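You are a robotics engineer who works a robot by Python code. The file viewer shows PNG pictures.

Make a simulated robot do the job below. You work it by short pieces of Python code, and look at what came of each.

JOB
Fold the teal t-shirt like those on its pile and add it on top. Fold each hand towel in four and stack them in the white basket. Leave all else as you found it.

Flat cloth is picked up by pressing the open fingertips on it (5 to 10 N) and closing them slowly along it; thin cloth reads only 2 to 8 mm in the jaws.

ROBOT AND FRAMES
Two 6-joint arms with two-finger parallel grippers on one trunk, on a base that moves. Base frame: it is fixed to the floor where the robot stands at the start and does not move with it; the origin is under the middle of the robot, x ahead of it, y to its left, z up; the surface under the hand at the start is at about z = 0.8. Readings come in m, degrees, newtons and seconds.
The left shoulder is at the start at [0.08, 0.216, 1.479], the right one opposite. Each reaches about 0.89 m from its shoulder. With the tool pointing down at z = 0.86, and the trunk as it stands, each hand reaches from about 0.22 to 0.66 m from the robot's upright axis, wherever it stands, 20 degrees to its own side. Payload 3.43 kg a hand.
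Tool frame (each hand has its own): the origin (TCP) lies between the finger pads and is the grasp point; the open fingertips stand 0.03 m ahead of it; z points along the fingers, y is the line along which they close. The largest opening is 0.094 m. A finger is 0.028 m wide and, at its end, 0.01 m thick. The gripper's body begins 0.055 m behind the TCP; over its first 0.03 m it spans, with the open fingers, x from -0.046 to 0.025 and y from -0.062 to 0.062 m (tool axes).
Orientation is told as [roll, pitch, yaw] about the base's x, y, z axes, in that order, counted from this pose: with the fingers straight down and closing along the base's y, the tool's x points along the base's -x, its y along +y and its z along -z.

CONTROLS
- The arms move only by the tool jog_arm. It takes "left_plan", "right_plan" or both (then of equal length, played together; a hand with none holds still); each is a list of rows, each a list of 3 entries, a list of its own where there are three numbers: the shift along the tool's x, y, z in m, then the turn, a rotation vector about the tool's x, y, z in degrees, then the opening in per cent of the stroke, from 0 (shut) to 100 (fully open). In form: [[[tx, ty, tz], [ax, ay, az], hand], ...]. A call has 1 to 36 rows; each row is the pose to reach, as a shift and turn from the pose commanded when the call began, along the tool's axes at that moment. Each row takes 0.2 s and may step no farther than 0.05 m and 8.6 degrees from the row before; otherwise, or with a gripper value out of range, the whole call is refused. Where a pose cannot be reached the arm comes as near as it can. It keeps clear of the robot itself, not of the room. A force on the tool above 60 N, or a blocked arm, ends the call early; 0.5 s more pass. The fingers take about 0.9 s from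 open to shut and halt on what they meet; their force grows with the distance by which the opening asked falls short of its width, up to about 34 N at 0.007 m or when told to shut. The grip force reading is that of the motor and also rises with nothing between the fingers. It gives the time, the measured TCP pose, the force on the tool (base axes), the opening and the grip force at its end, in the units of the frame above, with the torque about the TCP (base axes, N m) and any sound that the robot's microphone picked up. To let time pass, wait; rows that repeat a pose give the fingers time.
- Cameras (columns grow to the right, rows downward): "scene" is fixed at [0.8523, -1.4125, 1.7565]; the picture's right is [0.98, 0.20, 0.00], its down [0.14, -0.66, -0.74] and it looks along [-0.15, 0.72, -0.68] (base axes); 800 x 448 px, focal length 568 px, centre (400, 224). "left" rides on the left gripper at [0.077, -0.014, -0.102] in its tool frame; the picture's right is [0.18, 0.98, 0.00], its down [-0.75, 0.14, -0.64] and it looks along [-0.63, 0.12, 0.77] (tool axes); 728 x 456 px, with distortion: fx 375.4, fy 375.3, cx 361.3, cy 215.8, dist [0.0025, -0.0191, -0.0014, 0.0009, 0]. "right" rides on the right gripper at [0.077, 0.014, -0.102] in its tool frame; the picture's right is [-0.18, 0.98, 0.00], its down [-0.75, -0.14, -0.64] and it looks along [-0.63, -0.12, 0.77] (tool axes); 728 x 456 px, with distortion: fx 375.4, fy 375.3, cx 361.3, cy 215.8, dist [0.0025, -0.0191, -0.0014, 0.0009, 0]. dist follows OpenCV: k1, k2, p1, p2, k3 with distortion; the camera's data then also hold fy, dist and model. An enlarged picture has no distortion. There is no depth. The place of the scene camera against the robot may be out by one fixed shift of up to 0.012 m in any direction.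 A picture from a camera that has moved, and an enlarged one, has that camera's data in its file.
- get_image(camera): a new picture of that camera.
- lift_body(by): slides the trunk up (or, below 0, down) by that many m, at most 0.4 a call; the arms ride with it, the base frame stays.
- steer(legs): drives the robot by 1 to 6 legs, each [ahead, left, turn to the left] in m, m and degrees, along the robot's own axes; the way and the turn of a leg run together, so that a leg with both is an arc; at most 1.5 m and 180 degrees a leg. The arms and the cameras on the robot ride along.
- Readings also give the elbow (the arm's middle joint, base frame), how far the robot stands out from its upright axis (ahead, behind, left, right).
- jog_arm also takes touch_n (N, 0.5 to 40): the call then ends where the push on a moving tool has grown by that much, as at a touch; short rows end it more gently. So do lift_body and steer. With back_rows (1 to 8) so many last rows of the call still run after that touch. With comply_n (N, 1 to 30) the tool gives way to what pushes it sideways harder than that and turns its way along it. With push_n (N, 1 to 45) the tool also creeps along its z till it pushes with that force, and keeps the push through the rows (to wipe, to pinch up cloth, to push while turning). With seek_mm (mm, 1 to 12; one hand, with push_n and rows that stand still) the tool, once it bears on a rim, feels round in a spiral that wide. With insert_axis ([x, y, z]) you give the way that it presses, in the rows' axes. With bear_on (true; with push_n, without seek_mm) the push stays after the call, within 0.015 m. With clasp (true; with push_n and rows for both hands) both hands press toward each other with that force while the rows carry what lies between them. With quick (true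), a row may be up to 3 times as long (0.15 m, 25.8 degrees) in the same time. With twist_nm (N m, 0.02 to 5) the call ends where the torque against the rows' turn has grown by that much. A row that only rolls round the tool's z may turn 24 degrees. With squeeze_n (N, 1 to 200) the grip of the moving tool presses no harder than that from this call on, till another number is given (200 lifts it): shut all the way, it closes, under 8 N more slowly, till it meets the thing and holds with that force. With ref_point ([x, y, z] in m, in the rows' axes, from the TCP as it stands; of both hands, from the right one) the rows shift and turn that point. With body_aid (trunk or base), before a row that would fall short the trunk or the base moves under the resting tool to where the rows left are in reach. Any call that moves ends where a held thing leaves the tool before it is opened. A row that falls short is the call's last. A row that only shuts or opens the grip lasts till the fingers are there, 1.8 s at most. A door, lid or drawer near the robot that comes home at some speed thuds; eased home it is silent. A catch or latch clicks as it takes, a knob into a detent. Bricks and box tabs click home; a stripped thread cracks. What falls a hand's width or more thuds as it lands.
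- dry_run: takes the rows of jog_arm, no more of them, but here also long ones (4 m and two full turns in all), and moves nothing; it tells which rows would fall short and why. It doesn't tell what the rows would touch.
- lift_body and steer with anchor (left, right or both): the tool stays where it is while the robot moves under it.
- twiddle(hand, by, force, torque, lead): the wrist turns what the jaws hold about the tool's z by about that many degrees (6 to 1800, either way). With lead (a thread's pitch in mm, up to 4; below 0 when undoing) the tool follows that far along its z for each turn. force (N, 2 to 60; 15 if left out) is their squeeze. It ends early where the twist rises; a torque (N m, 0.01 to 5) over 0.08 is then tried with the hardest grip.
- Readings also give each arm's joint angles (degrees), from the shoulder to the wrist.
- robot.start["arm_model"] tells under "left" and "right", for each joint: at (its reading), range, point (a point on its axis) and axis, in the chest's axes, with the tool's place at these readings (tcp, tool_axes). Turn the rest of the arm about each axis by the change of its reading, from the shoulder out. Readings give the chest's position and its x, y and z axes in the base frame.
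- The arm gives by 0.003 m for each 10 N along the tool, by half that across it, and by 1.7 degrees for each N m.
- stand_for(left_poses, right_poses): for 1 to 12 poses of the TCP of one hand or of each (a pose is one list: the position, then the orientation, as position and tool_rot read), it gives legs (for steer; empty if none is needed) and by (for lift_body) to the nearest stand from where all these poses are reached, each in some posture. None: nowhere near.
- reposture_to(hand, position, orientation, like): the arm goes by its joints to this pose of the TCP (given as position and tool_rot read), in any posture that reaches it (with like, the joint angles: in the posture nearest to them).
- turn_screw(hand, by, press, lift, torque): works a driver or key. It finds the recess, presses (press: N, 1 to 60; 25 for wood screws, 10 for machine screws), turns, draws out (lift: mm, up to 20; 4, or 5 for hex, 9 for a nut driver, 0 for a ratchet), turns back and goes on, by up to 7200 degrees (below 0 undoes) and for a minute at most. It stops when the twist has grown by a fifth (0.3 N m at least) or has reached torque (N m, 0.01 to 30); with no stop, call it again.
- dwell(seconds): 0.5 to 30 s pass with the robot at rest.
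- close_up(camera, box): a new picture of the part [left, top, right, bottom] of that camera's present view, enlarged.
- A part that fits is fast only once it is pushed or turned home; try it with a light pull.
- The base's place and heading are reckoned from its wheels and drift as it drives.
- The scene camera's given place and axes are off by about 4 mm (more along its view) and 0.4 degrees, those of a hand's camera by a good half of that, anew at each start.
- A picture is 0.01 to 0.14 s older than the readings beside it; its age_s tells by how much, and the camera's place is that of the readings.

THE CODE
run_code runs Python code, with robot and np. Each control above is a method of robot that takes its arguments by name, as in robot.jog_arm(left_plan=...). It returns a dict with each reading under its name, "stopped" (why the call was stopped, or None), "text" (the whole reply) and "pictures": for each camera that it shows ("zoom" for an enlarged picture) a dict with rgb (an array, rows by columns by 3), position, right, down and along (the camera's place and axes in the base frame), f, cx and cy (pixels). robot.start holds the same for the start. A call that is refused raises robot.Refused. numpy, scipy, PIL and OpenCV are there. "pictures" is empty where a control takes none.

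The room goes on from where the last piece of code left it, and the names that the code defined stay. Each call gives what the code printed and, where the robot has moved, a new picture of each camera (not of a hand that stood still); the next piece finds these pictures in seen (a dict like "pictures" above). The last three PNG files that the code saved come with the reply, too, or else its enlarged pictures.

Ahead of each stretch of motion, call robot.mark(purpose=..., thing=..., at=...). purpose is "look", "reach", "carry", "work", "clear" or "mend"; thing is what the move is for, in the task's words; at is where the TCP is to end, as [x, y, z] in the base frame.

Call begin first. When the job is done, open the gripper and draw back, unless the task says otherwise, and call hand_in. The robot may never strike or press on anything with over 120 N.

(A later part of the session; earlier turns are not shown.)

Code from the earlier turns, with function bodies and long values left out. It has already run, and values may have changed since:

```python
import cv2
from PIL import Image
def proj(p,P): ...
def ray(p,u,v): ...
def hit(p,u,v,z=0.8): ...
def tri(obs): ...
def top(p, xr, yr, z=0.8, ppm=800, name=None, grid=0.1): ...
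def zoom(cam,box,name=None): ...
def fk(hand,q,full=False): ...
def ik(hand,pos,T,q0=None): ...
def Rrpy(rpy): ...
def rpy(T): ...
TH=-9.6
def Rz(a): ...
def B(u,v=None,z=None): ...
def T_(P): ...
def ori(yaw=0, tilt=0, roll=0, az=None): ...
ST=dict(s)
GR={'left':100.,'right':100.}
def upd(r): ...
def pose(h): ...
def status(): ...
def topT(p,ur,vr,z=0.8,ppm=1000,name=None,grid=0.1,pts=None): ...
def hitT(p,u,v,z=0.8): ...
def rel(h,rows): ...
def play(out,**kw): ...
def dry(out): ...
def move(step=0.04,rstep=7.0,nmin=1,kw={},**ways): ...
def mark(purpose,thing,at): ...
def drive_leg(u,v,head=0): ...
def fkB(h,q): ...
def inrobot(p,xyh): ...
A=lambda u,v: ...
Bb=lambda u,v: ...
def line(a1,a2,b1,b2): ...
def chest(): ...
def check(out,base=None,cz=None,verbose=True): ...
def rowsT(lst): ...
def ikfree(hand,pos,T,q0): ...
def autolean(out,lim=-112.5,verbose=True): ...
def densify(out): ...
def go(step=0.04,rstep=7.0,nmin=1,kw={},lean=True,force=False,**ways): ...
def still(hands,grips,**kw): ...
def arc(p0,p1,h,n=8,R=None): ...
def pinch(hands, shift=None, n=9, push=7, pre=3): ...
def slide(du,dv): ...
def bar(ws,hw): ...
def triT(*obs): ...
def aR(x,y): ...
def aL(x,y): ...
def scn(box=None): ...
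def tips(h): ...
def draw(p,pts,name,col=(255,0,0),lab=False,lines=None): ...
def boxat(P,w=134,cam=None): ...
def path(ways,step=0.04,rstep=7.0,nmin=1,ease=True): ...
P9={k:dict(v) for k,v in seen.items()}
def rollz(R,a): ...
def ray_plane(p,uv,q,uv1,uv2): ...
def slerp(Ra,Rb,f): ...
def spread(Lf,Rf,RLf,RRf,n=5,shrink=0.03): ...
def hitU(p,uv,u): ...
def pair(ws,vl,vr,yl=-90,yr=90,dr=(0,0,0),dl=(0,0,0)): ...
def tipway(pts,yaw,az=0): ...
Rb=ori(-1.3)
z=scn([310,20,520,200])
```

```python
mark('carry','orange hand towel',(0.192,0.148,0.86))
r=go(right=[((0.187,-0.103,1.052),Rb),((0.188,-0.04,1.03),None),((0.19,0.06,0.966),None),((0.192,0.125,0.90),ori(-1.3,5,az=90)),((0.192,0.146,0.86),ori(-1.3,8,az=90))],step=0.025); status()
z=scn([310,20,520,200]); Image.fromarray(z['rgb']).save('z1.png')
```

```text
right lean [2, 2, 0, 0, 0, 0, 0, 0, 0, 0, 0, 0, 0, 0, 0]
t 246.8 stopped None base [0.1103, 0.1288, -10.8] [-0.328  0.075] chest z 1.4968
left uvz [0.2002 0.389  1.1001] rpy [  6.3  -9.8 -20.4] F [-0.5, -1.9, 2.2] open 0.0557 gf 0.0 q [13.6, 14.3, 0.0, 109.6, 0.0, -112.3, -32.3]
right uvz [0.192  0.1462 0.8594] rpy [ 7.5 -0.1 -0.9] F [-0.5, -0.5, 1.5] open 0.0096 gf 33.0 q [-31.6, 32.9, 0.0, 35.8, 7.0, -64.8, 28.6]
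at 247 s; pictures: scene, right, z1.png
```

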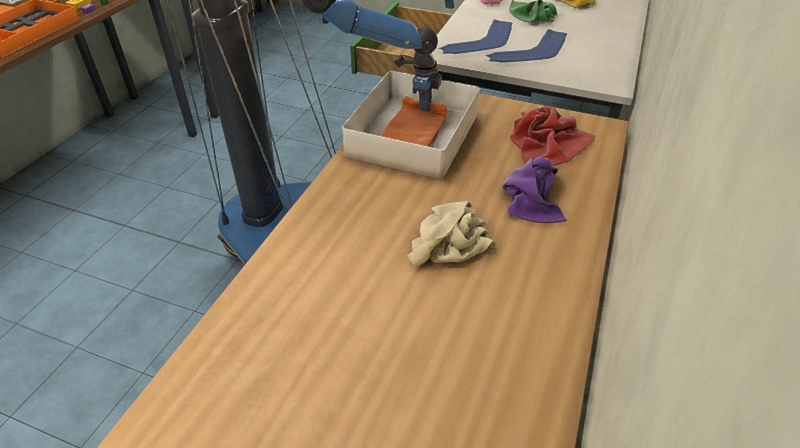

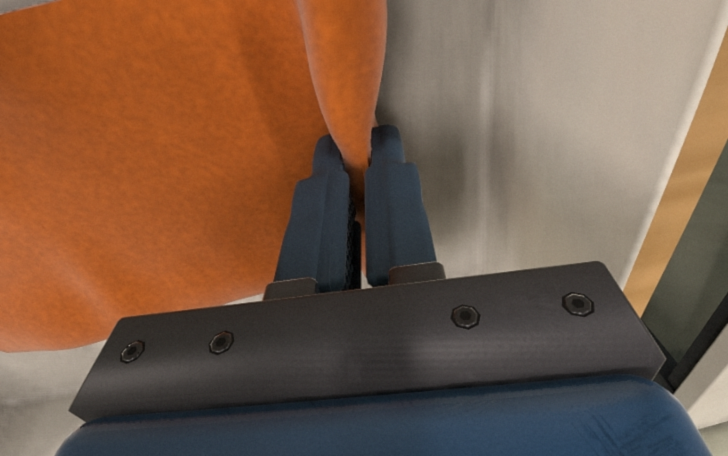

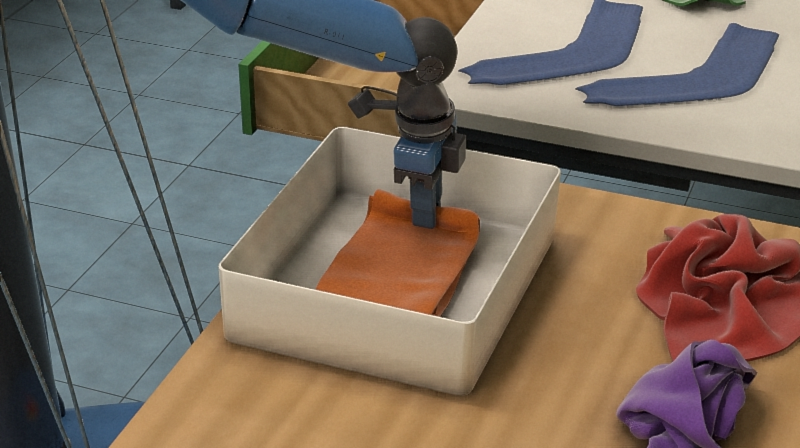

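```python
mark('clear','orange hand towel',(0.11,0.0,1.04))
r=still(['right'],[52])
r=go(right=[((0.19,0.146,0.915),ori(-1.3,4,az=90)),((0.15,0.08,1.0),ori(0),60),((0.11,0.0,1.04),None)]); status()
pr_=robot.get_image(camera='right')['pictures']['right']
topT(pr_,(0.0,0.4),(-0.2,0.3),z=0.818,ppm=1500,name='top.png',grid=0.05)
z=scn([335,60,485,180]); Image.fromarray(z['rgb']).save('z1.png')
```

```text
right lean [0, 0, 0, 0, 0, 0, 2, 4]
t 249.9 stopped None base [0.1102, 0.1288, -10.8] [-0.328  0.075] chest z 1.4968
left uvz [0.1997 0.3887 1.1005] rpy [  6.3  -9.8 -20.4] F [-1.5, -1.2, 2.2] open 0.0557 gf 0.0 q [13.6, 14.3, 0.0, 109.6, 0.0, -112.3, -32.3]
right uvz [1.089e-01 7.000e-04 1.041e+00] rpy [ 1.1 -3.2 -0.5] F [-0.7, -2.0, -0.3] open 0.0566 gf 0.0 q [-22.7, 5.4, 0.0, 110.6, -0.3, -112.7, 21.9]
at 250 s; pictures: scene, right, top.png, z1.png
```

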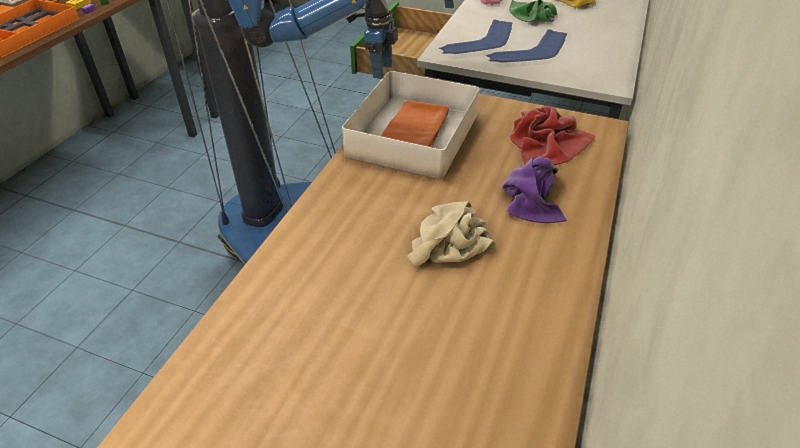

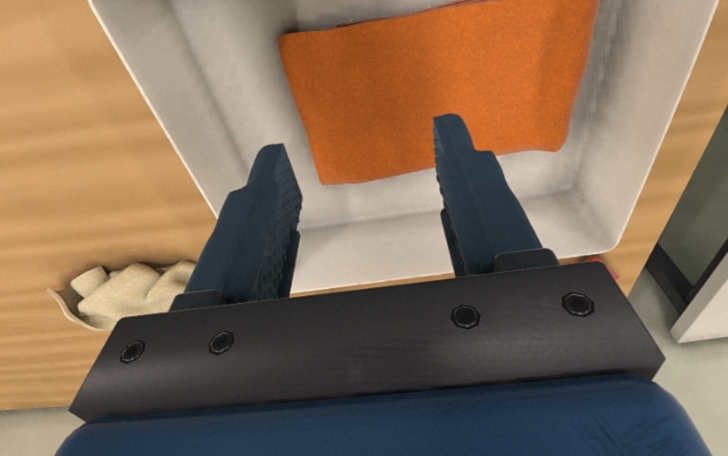

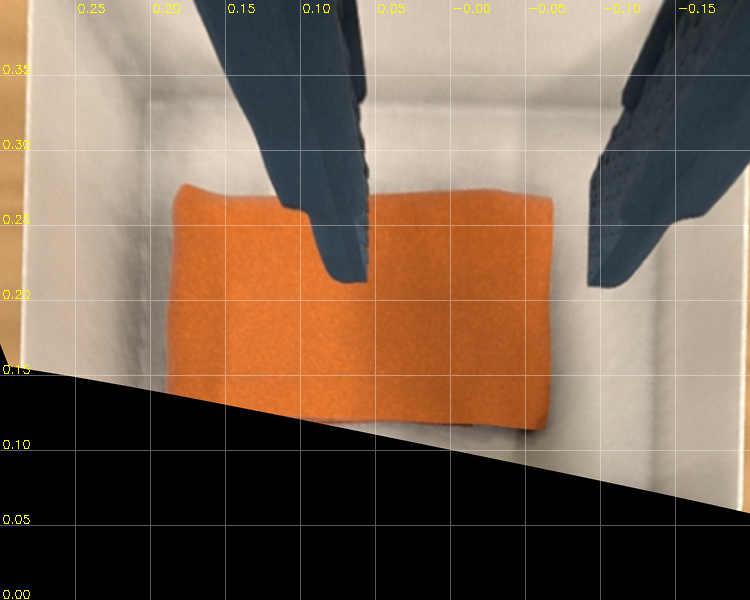

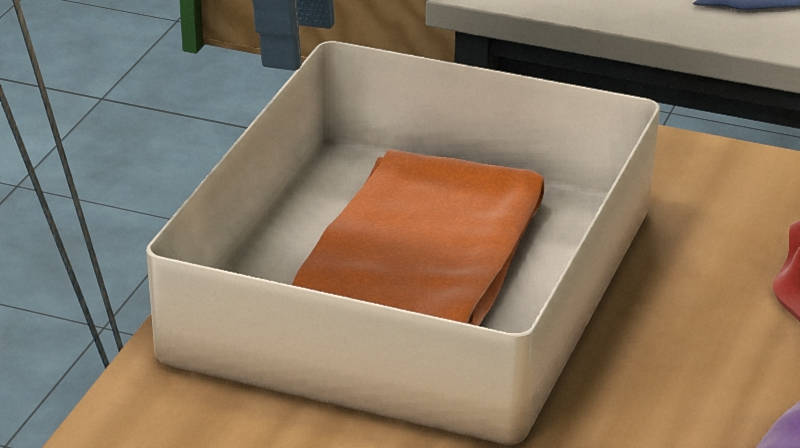

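```python
zl=zoom('left',[110,150,360,306],'z1.png')
z=scn([495,92,615,172]); Image.fromarray(z['rgb']).save('z2.png'); zred=z
z=scn([478,150,598,230]); Image.fromarray(z['rgb']).save('z3.png'); zpur=z
print('red corner',hitT(seen['left'] if 'left' in seen else zl,333,205,0.805).round(3))
```

```text
red corner [0.535 0.315 0.805]
at 250 s; pictures: z1.png, z2.png, z3.png
```

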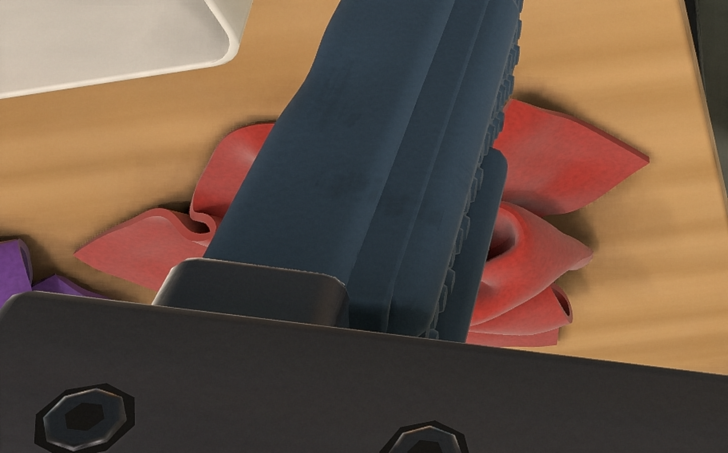

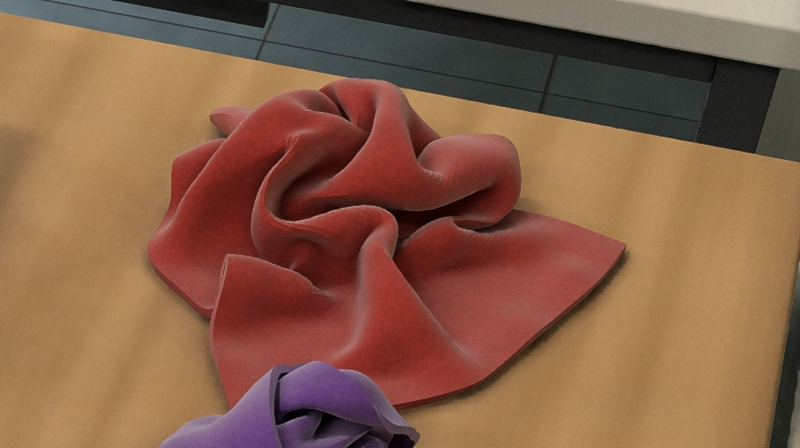

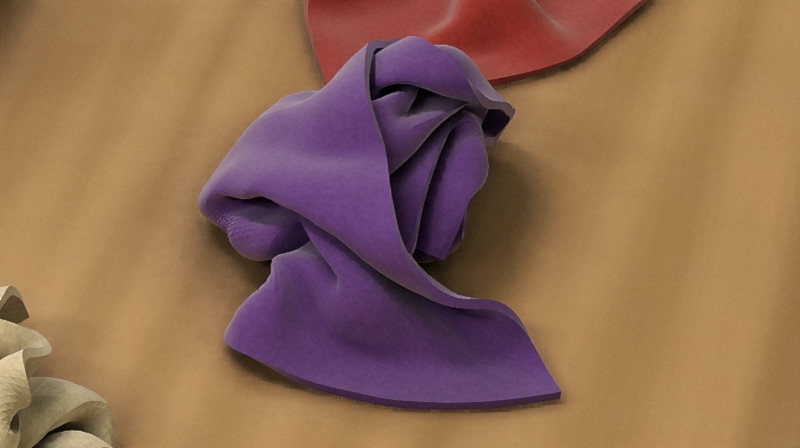

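```python
bx=np.array([-0.327,-0.387])
for uv in [(130,185),(170,170),(183,140),(178,60),(165,0),(60,170),(0,150)]: print((hitT(P9['left'],*uv,0.24)[:2]-bx).round(3),end=' ')
print()
print('leg (far) ',hitT(seen['left'] if 'left' in seen else zl,338,62,0).round(3))
def standT(**kw):
    r=robot.stand_for(**{k:[[*B(p),*rpy(R)] for p,R in v] for k,v in kw.items()})
    x,y,h=ST['robot x, y, heading']; p=np.array([x,y,0.])
    if r['legs'] is None: return None
    for l in r['legs']: p=p+Rz(h)@np.array([l[0],l[1],0]); h+=l[2]
    return T_(p)[:2].round(3),round(h-TH),round(ST['chest position'][2]+r['by'],2)
print(standT(left_poses=[((0.52,0.29,0.835),ori(0))],right_poses=[((0.52,0.03,0.835),ori(0))]))
print(standT(left_poses=[((0.52,0.29,0.835),ori(0,20))],right_poses=[((0.52,0.03,0.835),ori(0,20))]))
print(standT(left_poses=[((0.52,0.29,0.835),ori(0))]))
print(standT(right_poses=[((0.52,0.03,0.835),ori(0))]))
print(standT(left_poses=[((0.66,0.22,0.835),ori(0,20))]))
```

```text
[ 0.096 -0.285] [ 0.199 -0.234] [ 0.24  -0.143] [0.248 0.058] [0.234 0.177] [-0.055 -0.243] [-0.166 -0.191] 
leg (far)  [0.743 0.309 0.   ]
None
(array([-0.104, -0.004]), -1, 1.2)
(array([-0.106, -0.079]), -1, 1.2)
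(array([-0.179, -0.003]), 59, 1.3)
(array([-0.104, -0.004]), -1, 1.1)
at 250 s; pictures: scene
```

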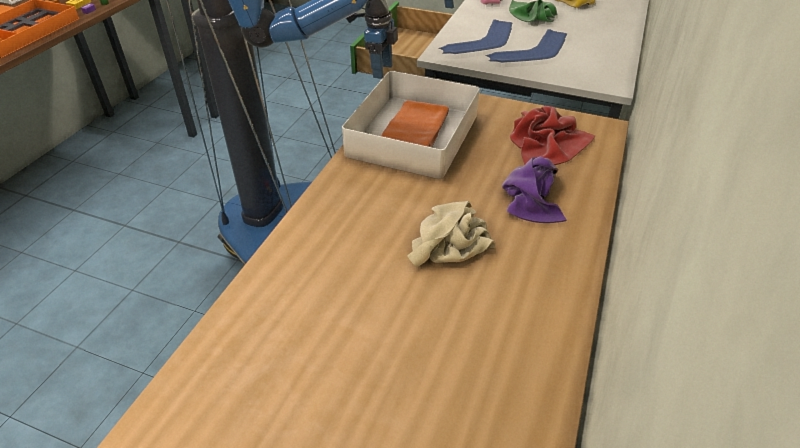

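```python
mark('reach','red hand towel',(0.52,0.29,0.88))
l1=drive_leg(-0.26,-0.035,3); print(l1)
leg=drive_leg(-0.155,-0.035,4); 
# two legs: sideways first, then in
x,y,h=ST['robot x, y, heading']
r=upd(robot.steer(legs=[l1,[0.105,-0.006,1.0]])); status()
Pr={k:robot.get_image(camera=k)['pictures'][k] for k in('left','right')}
a=topT(Pr['left'],(0.38,0.78),(-0.25,0.4),z=0.805,ppm=1300,grid=0.05); b=topT(Pr['right'],(0.38,0.78),(-0.25,0.4),z=0.805,ppm=1300,grid=0.05)
Image.fromarray(np.vstack([a,b])).save('top.png')
```

```text
[0.066, -0.1113, 4.2]
t 253.0 stopped None base [0.2639, -0.0048, -5.7] [-0.154 -0.031] chest z 1.4967
left uvz [0.3472 0.322  1.0998] rpy [  6.3  -9.7 -15.4] F [-0.4, -1.5, 2.1] open 0.0557 gf 0.0 q [13.6, 14.3, 0.0, 109.6, 0.0, -112.3, -32.3]
right uvz [ 0.2904 -0.0725  1.04  ] rpy [ 1.2 -3.2  4.5] F [-1.1, -1.0, -0.6] open 0.0566 gf 0.0 q [-22.6, 5.4, 0.0, 110.6, -0.2, -112.5, 21.9]
at 253 s; pictures: scene, right, left, top.png
```

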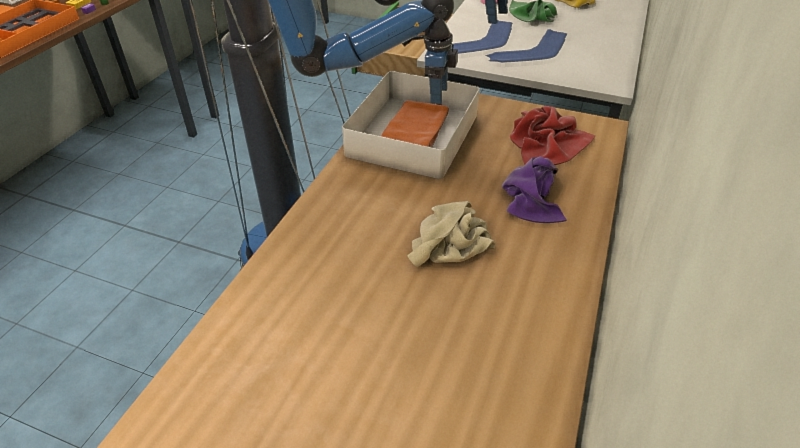

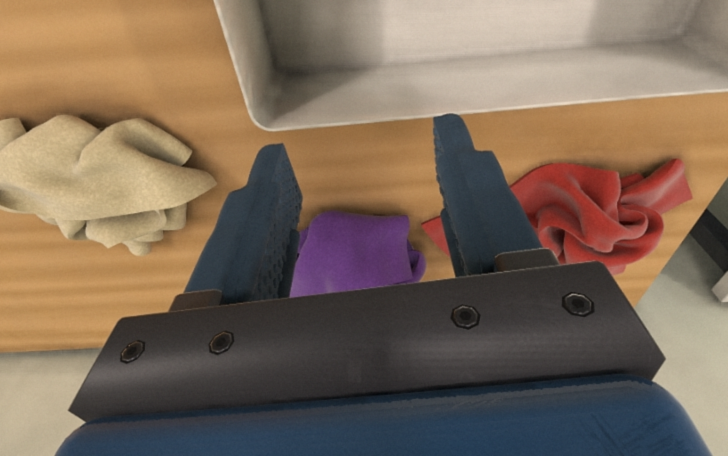

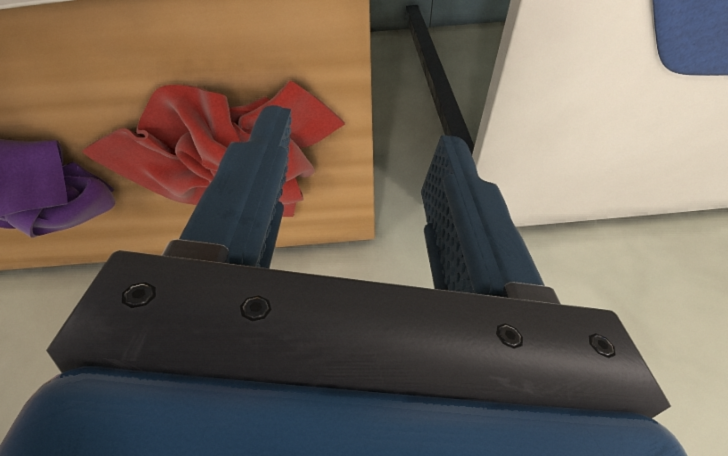

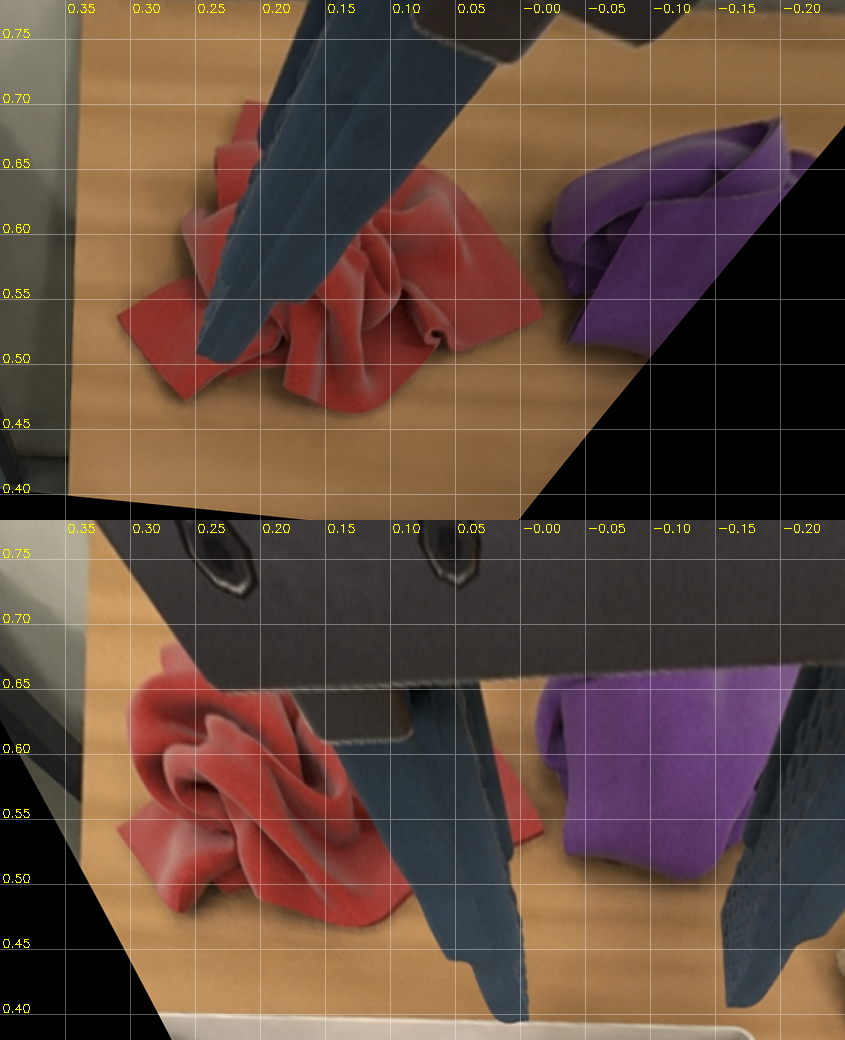

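```python
zl=zoom('left',[70,55,360,237],'z1.png'); zr=zoom('right',[490,135,700,267],'z2.png'); zp=zoom('left',[0,110,160,250],'z3.png')
```

```text
at 253 s; pictures: z1.png, z2.png, z3.png
```

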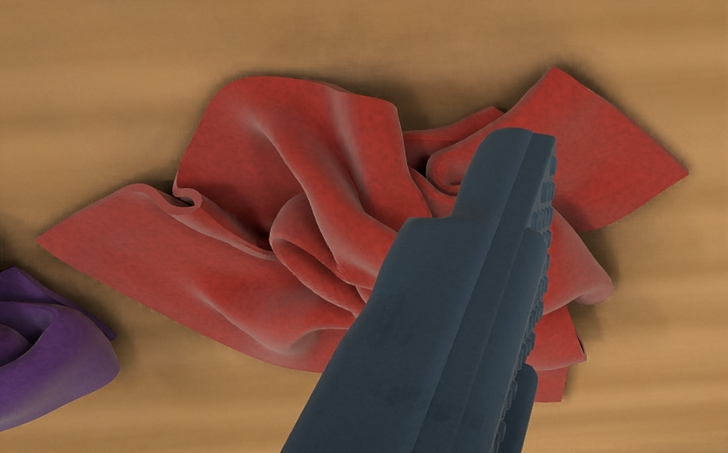

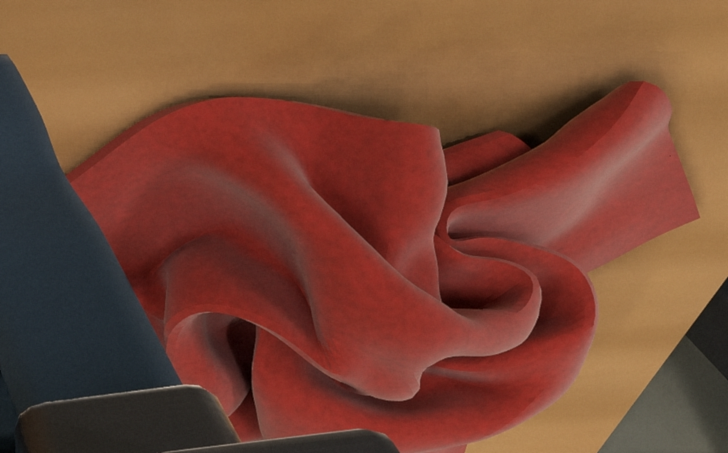

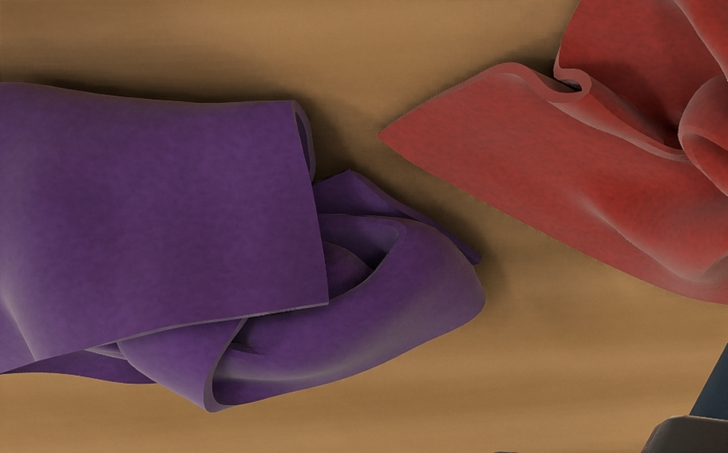

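```python
print('R3',triT((zl,690,172),(zr,699,217)),'roll',triT((zl,555,68),(zr,655,86)),'R2',triT((zl,37,240),(Pr['right'],422,226)))
r=go(left=[((0.535,0.28,1.125),ori(-140),40)],right=[((0.551,0.012,1.125),ori(120),40)],rstep=8.2)
status()
r=upd(robot.lift_body(by=-0.22)); status()
```

```text
R3 ([0.5406, 0.3114, 0.8043], [0.0023, 0.0023]) roll ([0.4712, 0.2587, 0.8139], [0.0023, 0.0023]) R2 ([0.5388, -0.0167, 0.8073], [0.0026, 0.0026])
right lean [0, 1, 1, 1, 1, 0, 0, 0, 0, 0, 0, 0, 0, 0, 0, 0, 0]
t 256.9 stopped None base [0.2636, -0.0047, -5.7] [-0.154 -0.031] chest z 1.4968
left uvz [0.5329 0.2801 1.1259] rpy [-1.000e-01  2.000e-01 -1.401e+02] F [-1.9, -0.3, 0.6] open 0.0377 gf 0.0 q [4.6, 51.2, 0.0, 51.2, -0.2, -102.3, -148.6]
right uvz [0.5495 0.0124 1.1263] rpy [0.000e+00 1.000e-01 1.199e+02] F [-0.6, -1.6, 1.0] open 0.0367 gf 0.0 q [-19.1, 62.6, 0.0, 28.3, -0.1, -91.0, -97.0]
t 260.1 stopped None base [0.2637, -0.0047, -5.7] [-0.154 -0.031] chest z 1.277
left uvz [0.5333 0.28   0.9072] rpy [-1.0e-01  2.0e-01 -1.4e+02] F [-2.1, -0.9, 2.7] open 0.0377 gf 0.1 q [4.6, 51.4, 0.0, 51.0, -0.2, -102.3, -148.5]
right uvz [0.5493 0.0127 0.9067] rpy [-1.000e-01  1.000e-01  1.198e+02] F [-0.1, -0.3, 0.6] open 0.0367 gf 0.0 q [-19.1, 62.5, 0.0, 28.6, -0.1, -91.0, -96.9]
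at 260 s; pictures: scene, right, left
```

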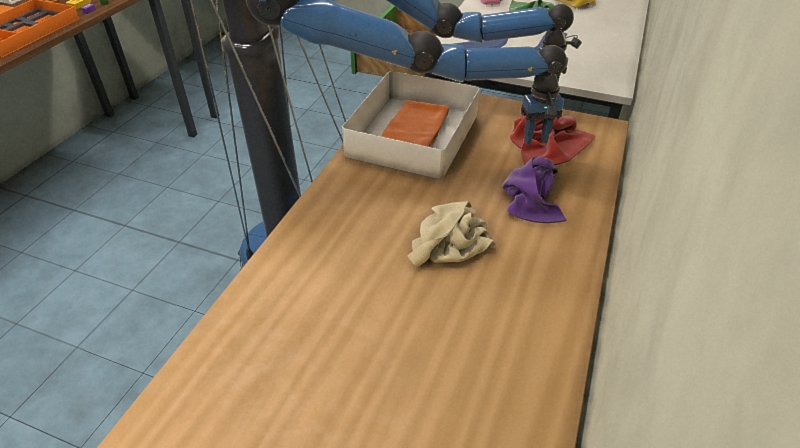

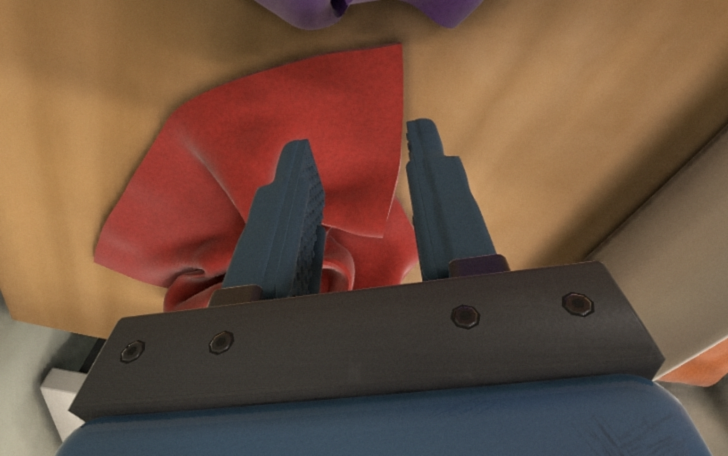

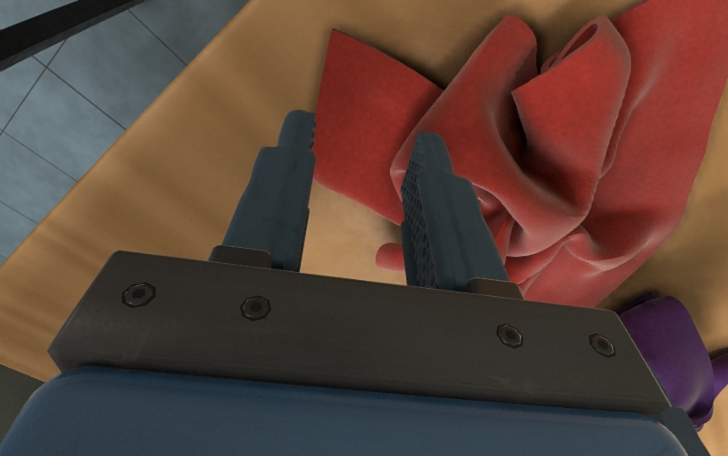

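```python
def footprint(c,yaw,op):
    R=Rz(yaw); out=[]
    for sy in(-1,1):
        out.append([np.array(c[:2])+(R@np.array([sx*0.014,sy*(op/2+t),0]))[:2] for sx,t in((-1,0),(1,0),(1,0.01),(-1,0.01))])
    return out
def showpinch(p,c,yaw,op,z=0.805,half=0.08,ppm=3000):
    ur=(c[0]-half,c[0]+half);vr=(c[1]-half,c[1]+half)
    im=topT(p,ur,vr,z=z,ppm=ppm,grid=0.02)
    for f in footprint(c,yaw,op):
        cv2.polylines(im,[np.array([[(vr[1]-q[1])*ppm,(ur[1]-q[0])*ppm] for q in f],np.int32)],True,(0,255,0),1)
    return im
def cornerpinch(C,yaw,inner,op=0.037,tail=0.006,side=0.016):
    # yaw: direction of the edge toward the other hand; inner: +1 if the cloth lies to the left of it
    return np.array(C[:2])+(Rz(yaw)@np.array([side,inner*(tail+op/2),0]))[:2]
CL=hitT(seen['left'],333,29,0.805); CR=hitT(seen['right'],402,44,0.805); print(CL,CR)
for a,b,p in((CL,(314,180),'left'),(CL,(440,90),'left'),(CR,(402,150),'right'),(CR,(280,64),'right')):
    d=hitT(seen[p],*b,0.805)-a; print(p,np.degrees(np.arctan2(d[1],d[0])).round(),np.linalg.norm(d).round(3))
cl=cornerpinch(CL,-143,1); cr=cornerpinch(CR,119,-1); print(cl,cr)
Image.fromarray(np.hstack([showpinch(seen['left'],cl,-143,0.037),showpinch(seen['right'],cr,119,0.037)])).save('a.png')
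print('heap overhang',triT((seen['left'],392,170),(zl,612,290)))
```

```text
[0.54202586 0.31213576 0.805     ] [ 0.53817893 -0.01547887  0.805     ]
left -140.0 0.092
left -68.0 0.066
right 113.0 0.062
right 28.0 0.065
[0.54399216 0.28294015] [0.55185016 0.01039288]
heap overhang ([0.5405, 0.271, 0.8814], [0.0019, 0.0019])
at 260 s; pictures: a.png
```

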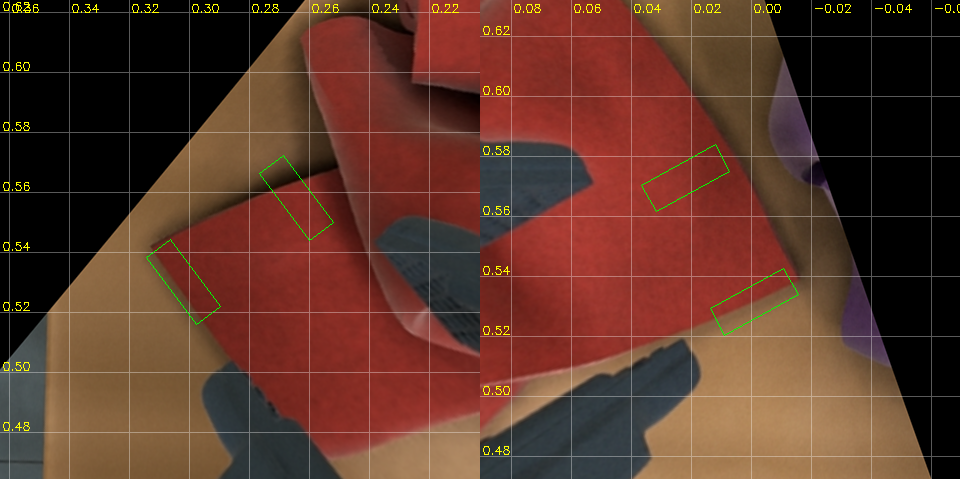

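```python
cl=cornerpinch(CL,-140,1,op=0.035,tail=0.007,side=0.02); cr=cornerpinch(CR,116,-1,op=0.037,tail=0.007,side=0.017)
outw=(Rz(-140)@np.array([0,-1,0]))[:2]
r=go(left=[((*(cl+outw*0.035),0.89),ori(-140),37),((*(cl+outw*0.033),0.85),None),((*(cl+outw*0.004),0.843),None),((*cl,0.838),None)],
     right=[((*cr,0.89),ori(116),39),((*cr,0.865),None),((*cr,0.846),None),((*cr,0.838),None)],step=0.02); status()
```

```text
right lean [0, 0, 4, 2, 6, 4, 8]
t 262.7 stopped None base [0.2637, -0.0047, -5.7] [-0.154 -0.031] chest z 1.2769
left uvz [0.5433 0.28   0.8369] rpy [ 3.000e-01 -1.000e-01 -1.401e+02] F [-1.4, -1.2, 0.0] open 0.0348 gf 0.0 q [4.6, 55.9, 0.0, 29.5, 0.3, -85.3, -148.6]
right uvz [0.5536 0.0108 0.8379] rpy [ -8.    0.6 116.3] F [-0.8, -1.5, 1.4] open 0.0367 gf 0.0 q [-18.8, 54.5, 0.0, 32.1, -0.1, -78.6, -93.7]
at 263 s; pictures: scene, right, left
```

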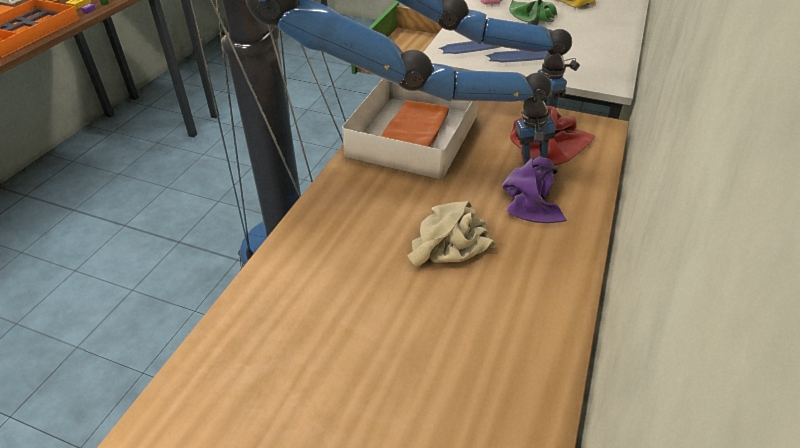

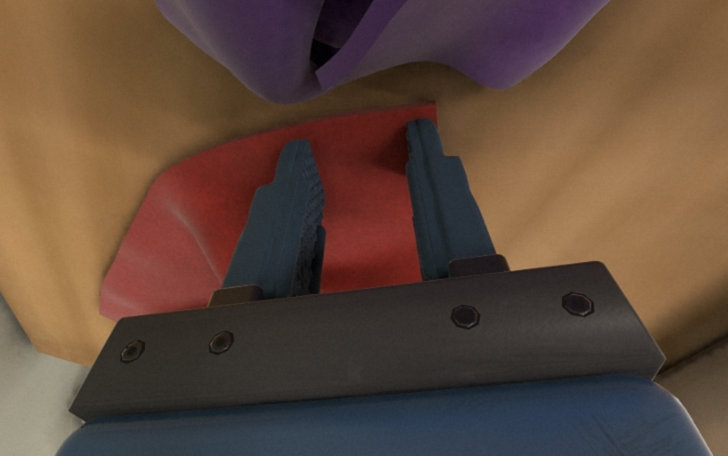

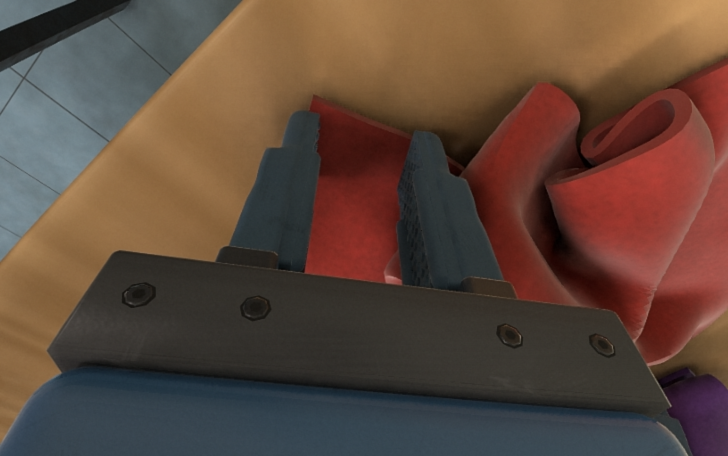

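```python
C2=hitT(seen['left'],314,95,0.805); print(C2, hitT(seen['left'],305,270,0.805), hitT(seen['right'],436,101,0.805))
cl=cornerpinch(C2,-140,1,op=0.035,tail=0.008,side=0.019); print(cl)
out=path(dict(left=[((*cl,0.837),ori(-140))],right=[((*cr,0.836),ori(116))]),0.02); print(dry(out)); check(out)
```

```text
[0.54588538 0.30962091 0.805     ] [0.47574023 0.24417252 0.805     ] [ 0.53856815 -0.0169036   0.805     ]
[0.54772161 0.27787381]
right hand would fall short: row 2, 3 (row 2: the arm is stretched; short by 0.001 m and 3.0 degrees; the last pose is in reach with the trunk moved by -0.1 m; with body_aid the robot looks for a place from which the rows are in reach)
left err [0, 0, 0] min elbow z 1.11 q [   4.   59.    0.   23.   -0.  -82. -148.]
right err [0, 8, 13] min elbow z 1.12 q [-19.  64.   0.  12.   0. -74. -93.]
at 263 s; pictures: scene
```

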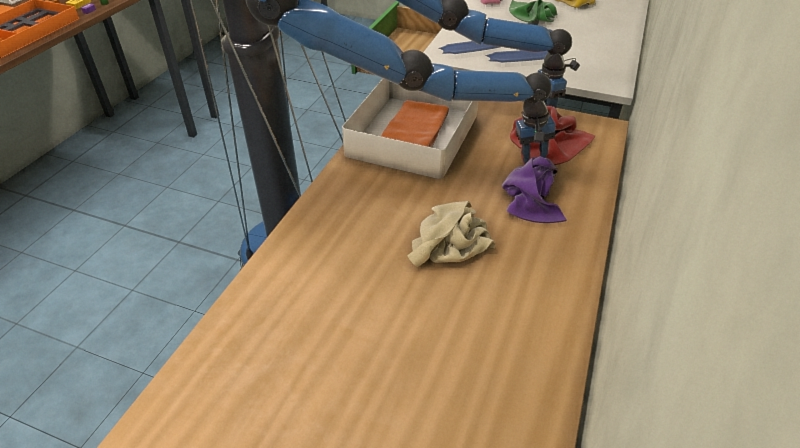

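```python
r=upd(robot.lift_body(by=-0.06,anchor='both')); print(r['stopped'])
r=go(left=[((*cl,0.837),ori(-140))],right=[((*cr,0.837),ori(116))],lean=False); status()
mark('work','red hand towel',(*cl,0.834))
def inw(yaw,inner,d): return (Rz(yaw)@np.array([0,inner*d,0])).tolist()
r=pinch(['left','right'],dict(left=inw(-140,1,0.008),right=inw(116,-1,0.008)),pre=6,n=6,push=7); status()
```

```text
None
t 265.7 stopped None base [0.2637, -0.0047, -5.7] [-0.154 -0.031] chest z 1.2176
left uvz [0.5476 0.2776 0.8368] rpy [-2.000e-01  1.000e-01 -1.401e+02] F [-1.1, -0.4, 1.2] open 0.0348 gf 0.1 q [4.2, 55.3, 0.0, 41.4, -0.2, -96.7, -148.1]
right uvz [0.5536 0.0109 0.8367] rpy [-1.000e-01 -2.000e-01  1.158e+02] F [-2.7, -0.4, 2.3] open 0.0367 gf 0.1 q [-18.7, 65.9, 0.0, 19.7, 0.2, -85.5, -93.2]
t 267.7 stopped None base [0.2637, -0.0047, -5.7] [-0.154 -0.031] chest z 1.2175
left uvz [0.5478 0.2769 0.8341] rpy [   0.     0.2 -140.1] F [0.5, -1.7, 6.3] open 0.0269 gf 0.5 q [4.2, 55.4, 0.0, 40.6, -0.1, -95.9, -148.1]
right uvz [0.5538 0.0112 0.8349] rpy [ -0.3  -0.2 115.8] F [-0.7, 0.0, 3.9] open 0.0288 gf 0.3 q [-18.7, 68.4, 0.0, 13.9, 0.2, -82.1, -93.3]
at 268 s; pictures: scene, right, left
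```

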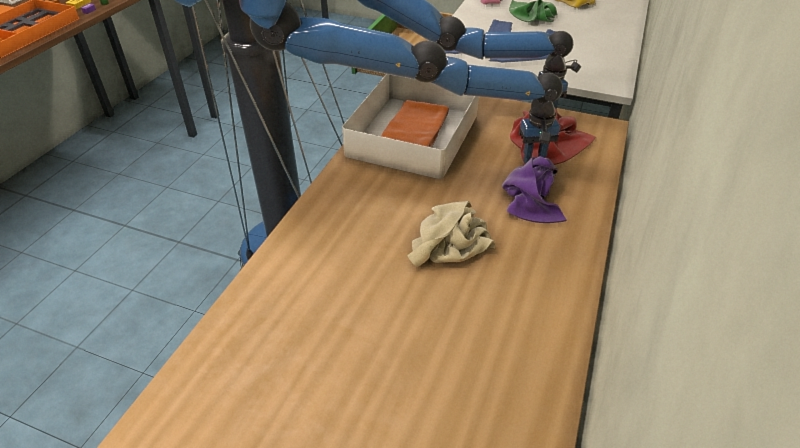

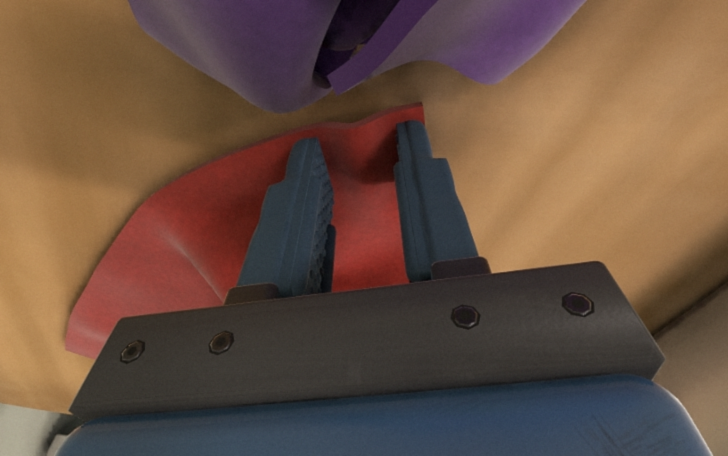

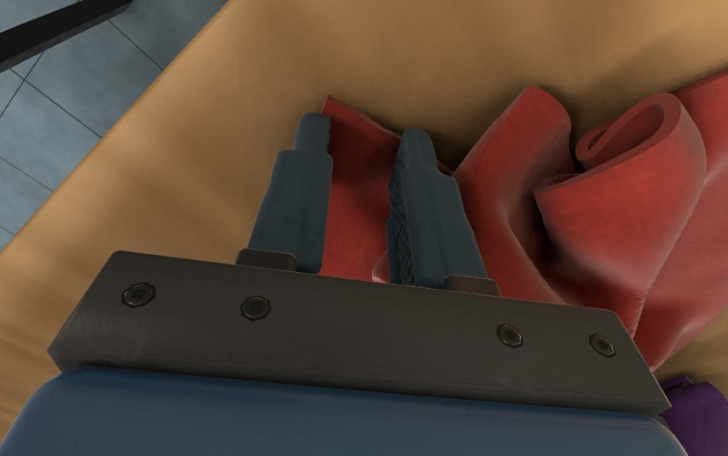

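```python
print(r['text'][-400:])
GR['left']=28.;GR['right']=30.
r=still(['left','right'],[None,None,16,0],push_n=7); status()
```

```text
m and 0.0 degrees)
left joints allow a turn about the tool's z of: [20.0, -320.0]
right joints allow a turn about the tool's z of: [0.0, 0.0]
trunk travel left (down, up): [-0.548, 0.292]
robot x, y, heading: [0.2637, -0.0047, -5.7]
stands out: [0.8, 0.38, 0.38, 0.38]
chest position: [0.2663, -0.0076, 1.2175]
chest axes: [[0.995, -0.1003, 0.0007], [0.1003, 0.995, 0.0001], [-0.0007, -0.0001, 1.0]]
t 275.0 stopped None base [0.2637, -0.0047, -5.7] [-0.154 -0.031] chest z 1.2176
left uvz [0.5482 0.2766 0.8338] rpy [ 2.000e-01  1.000e-01 -1.401e+02] F [0.3, -2.4, 6.6] open 0.007 gf 4.3 q [4.2, 55.7, 0.0, 40.0, 0.2, -95.5, -148.1]
right uvz [0.5534 0.0112 0.8342] rpy [ -0.4  -0.2 115.8] F [1.4, -1.2, 8.7] open 0.0062 gf 4.8 q [-18.7, 68.9, 0.0, 12.6, 0.2, -81.2, -93.2]
at 275 s; pictures: scene, right, left
```

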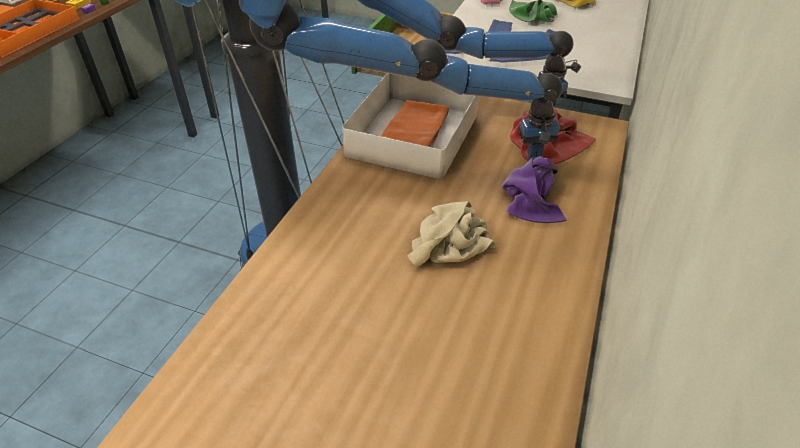

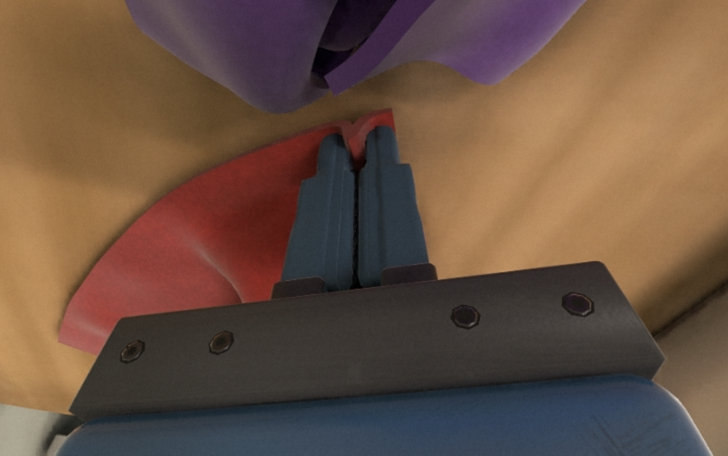

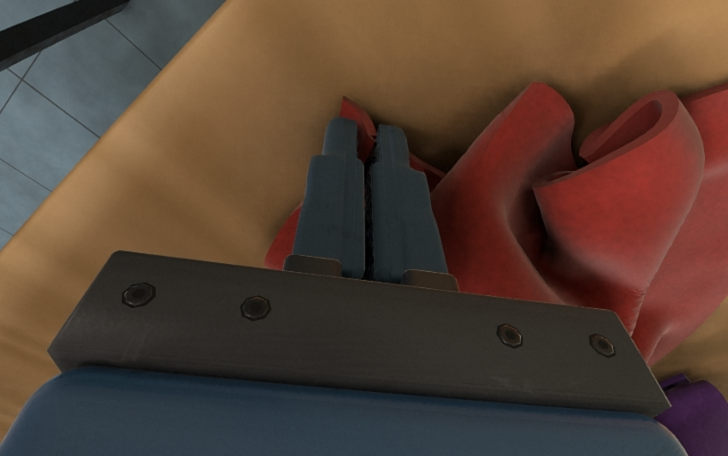

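```python
mark('carry','red hand towel',(0.55,0.14,1.12))
r=upd(robot.lift_body(by=0.285)); status()
z=scn([420,0,680,200]); Image.fromarray(z['rgb']).save('z1.png')
```

```text
t 278.9 stopped None base [0.2637, -0.0047, -5.7] [-0.154 -0.031] chest z 1.5006
left uvz [0.5486 0.2769 1.1136] rpy [ 1.000e-01 -1.000e-01 -1.401e+02] F [-0.2, -0.7, 0.3] open 0.0067 gf 3.6 q [4.2, 55.4, 0.0, 40.2, 0.1, -95.6, -148.1]
right uvz [0.5533 0.0108 1.1129] rpy [ 1.000e-01 -2.000e-01  1.158e+02] F [-0.2, 0.0, 0.4] open 0.006 gf 4.3 q [-18.7, 68.2, 0.0, 13.6, 0.2, -81.9, -93.2]
at 279 s; pictures: scene, right, left, z1.png
```

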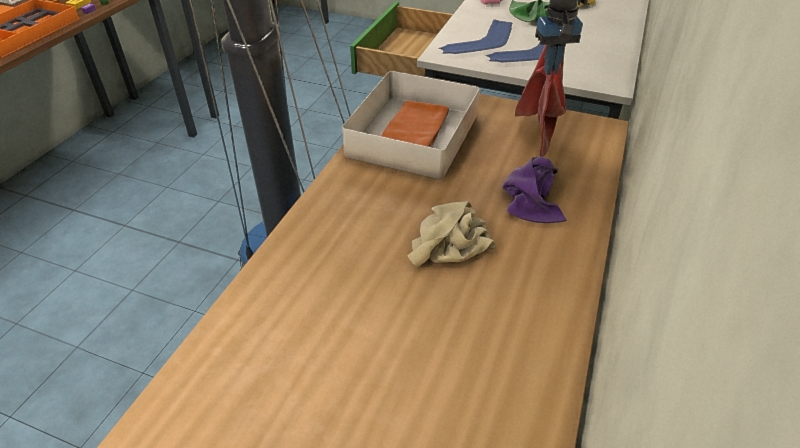

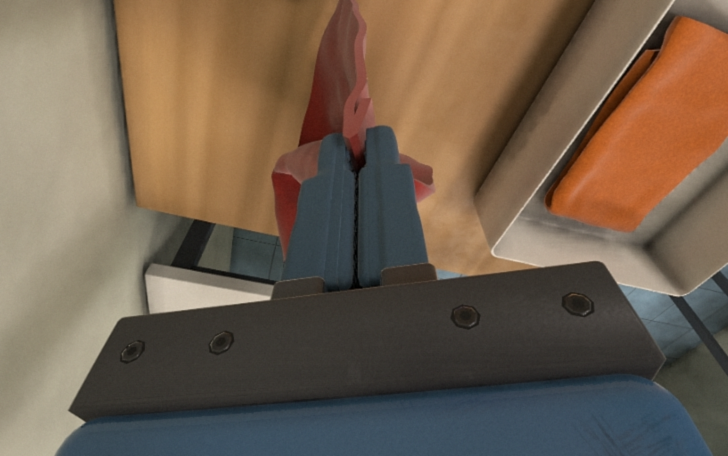

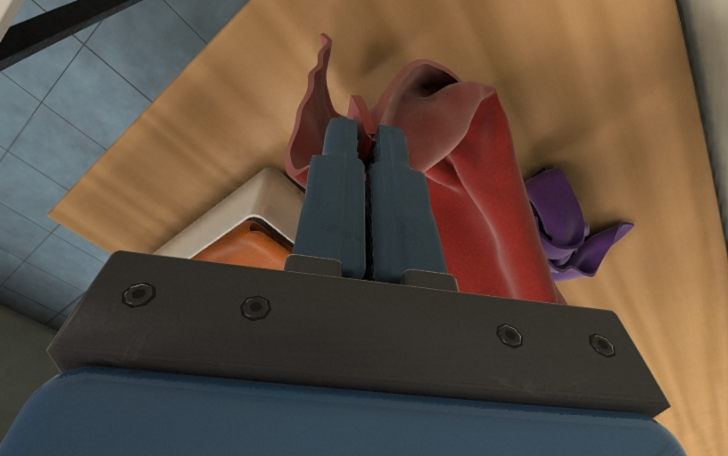

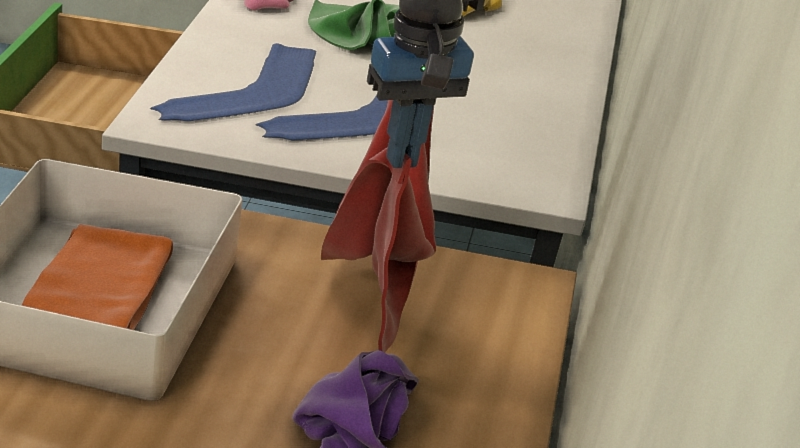

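```python
r=go(left=[((0.47,0.30,1.22),ori(-90,12,az=0))],right=[((0.47,-0.10,1.22),ori(90,12,az=0))],step=0.03,rstep=6); status()
```

```text
left lean [0, 0, 0, 0, 0, 0, 3, 6, 8, 9]
right lean [0, 0, 0, 0, 0, 1, 5, 8, 11, 12]
t 283.2 stopped None base [0.2637, -0.0047, -5.7] [-0.154 -0.031] chest z 1.5017
left uvz [0.4703 0.2996 1.2212] rpy [ 20.4   2.2 -89.6] F [-1.1, -2.5, 2.5] open 0.0043 gf 33.3 q [8.3, 34.6, 0.0, 98.2, 2.3, -112.4, -100.9]
right uvz [ 0.4694 -0.1006  1.2215] rpy [-23.3  -3.2  90.3] F [0.0, 0.4, -0.4] open 0.0058 gf 3.7 q [-12.6, 30.3, 0.0, 105.5, -3.8, -112.5, -75.3]
at 283 s; pictures: scene, right, left
```

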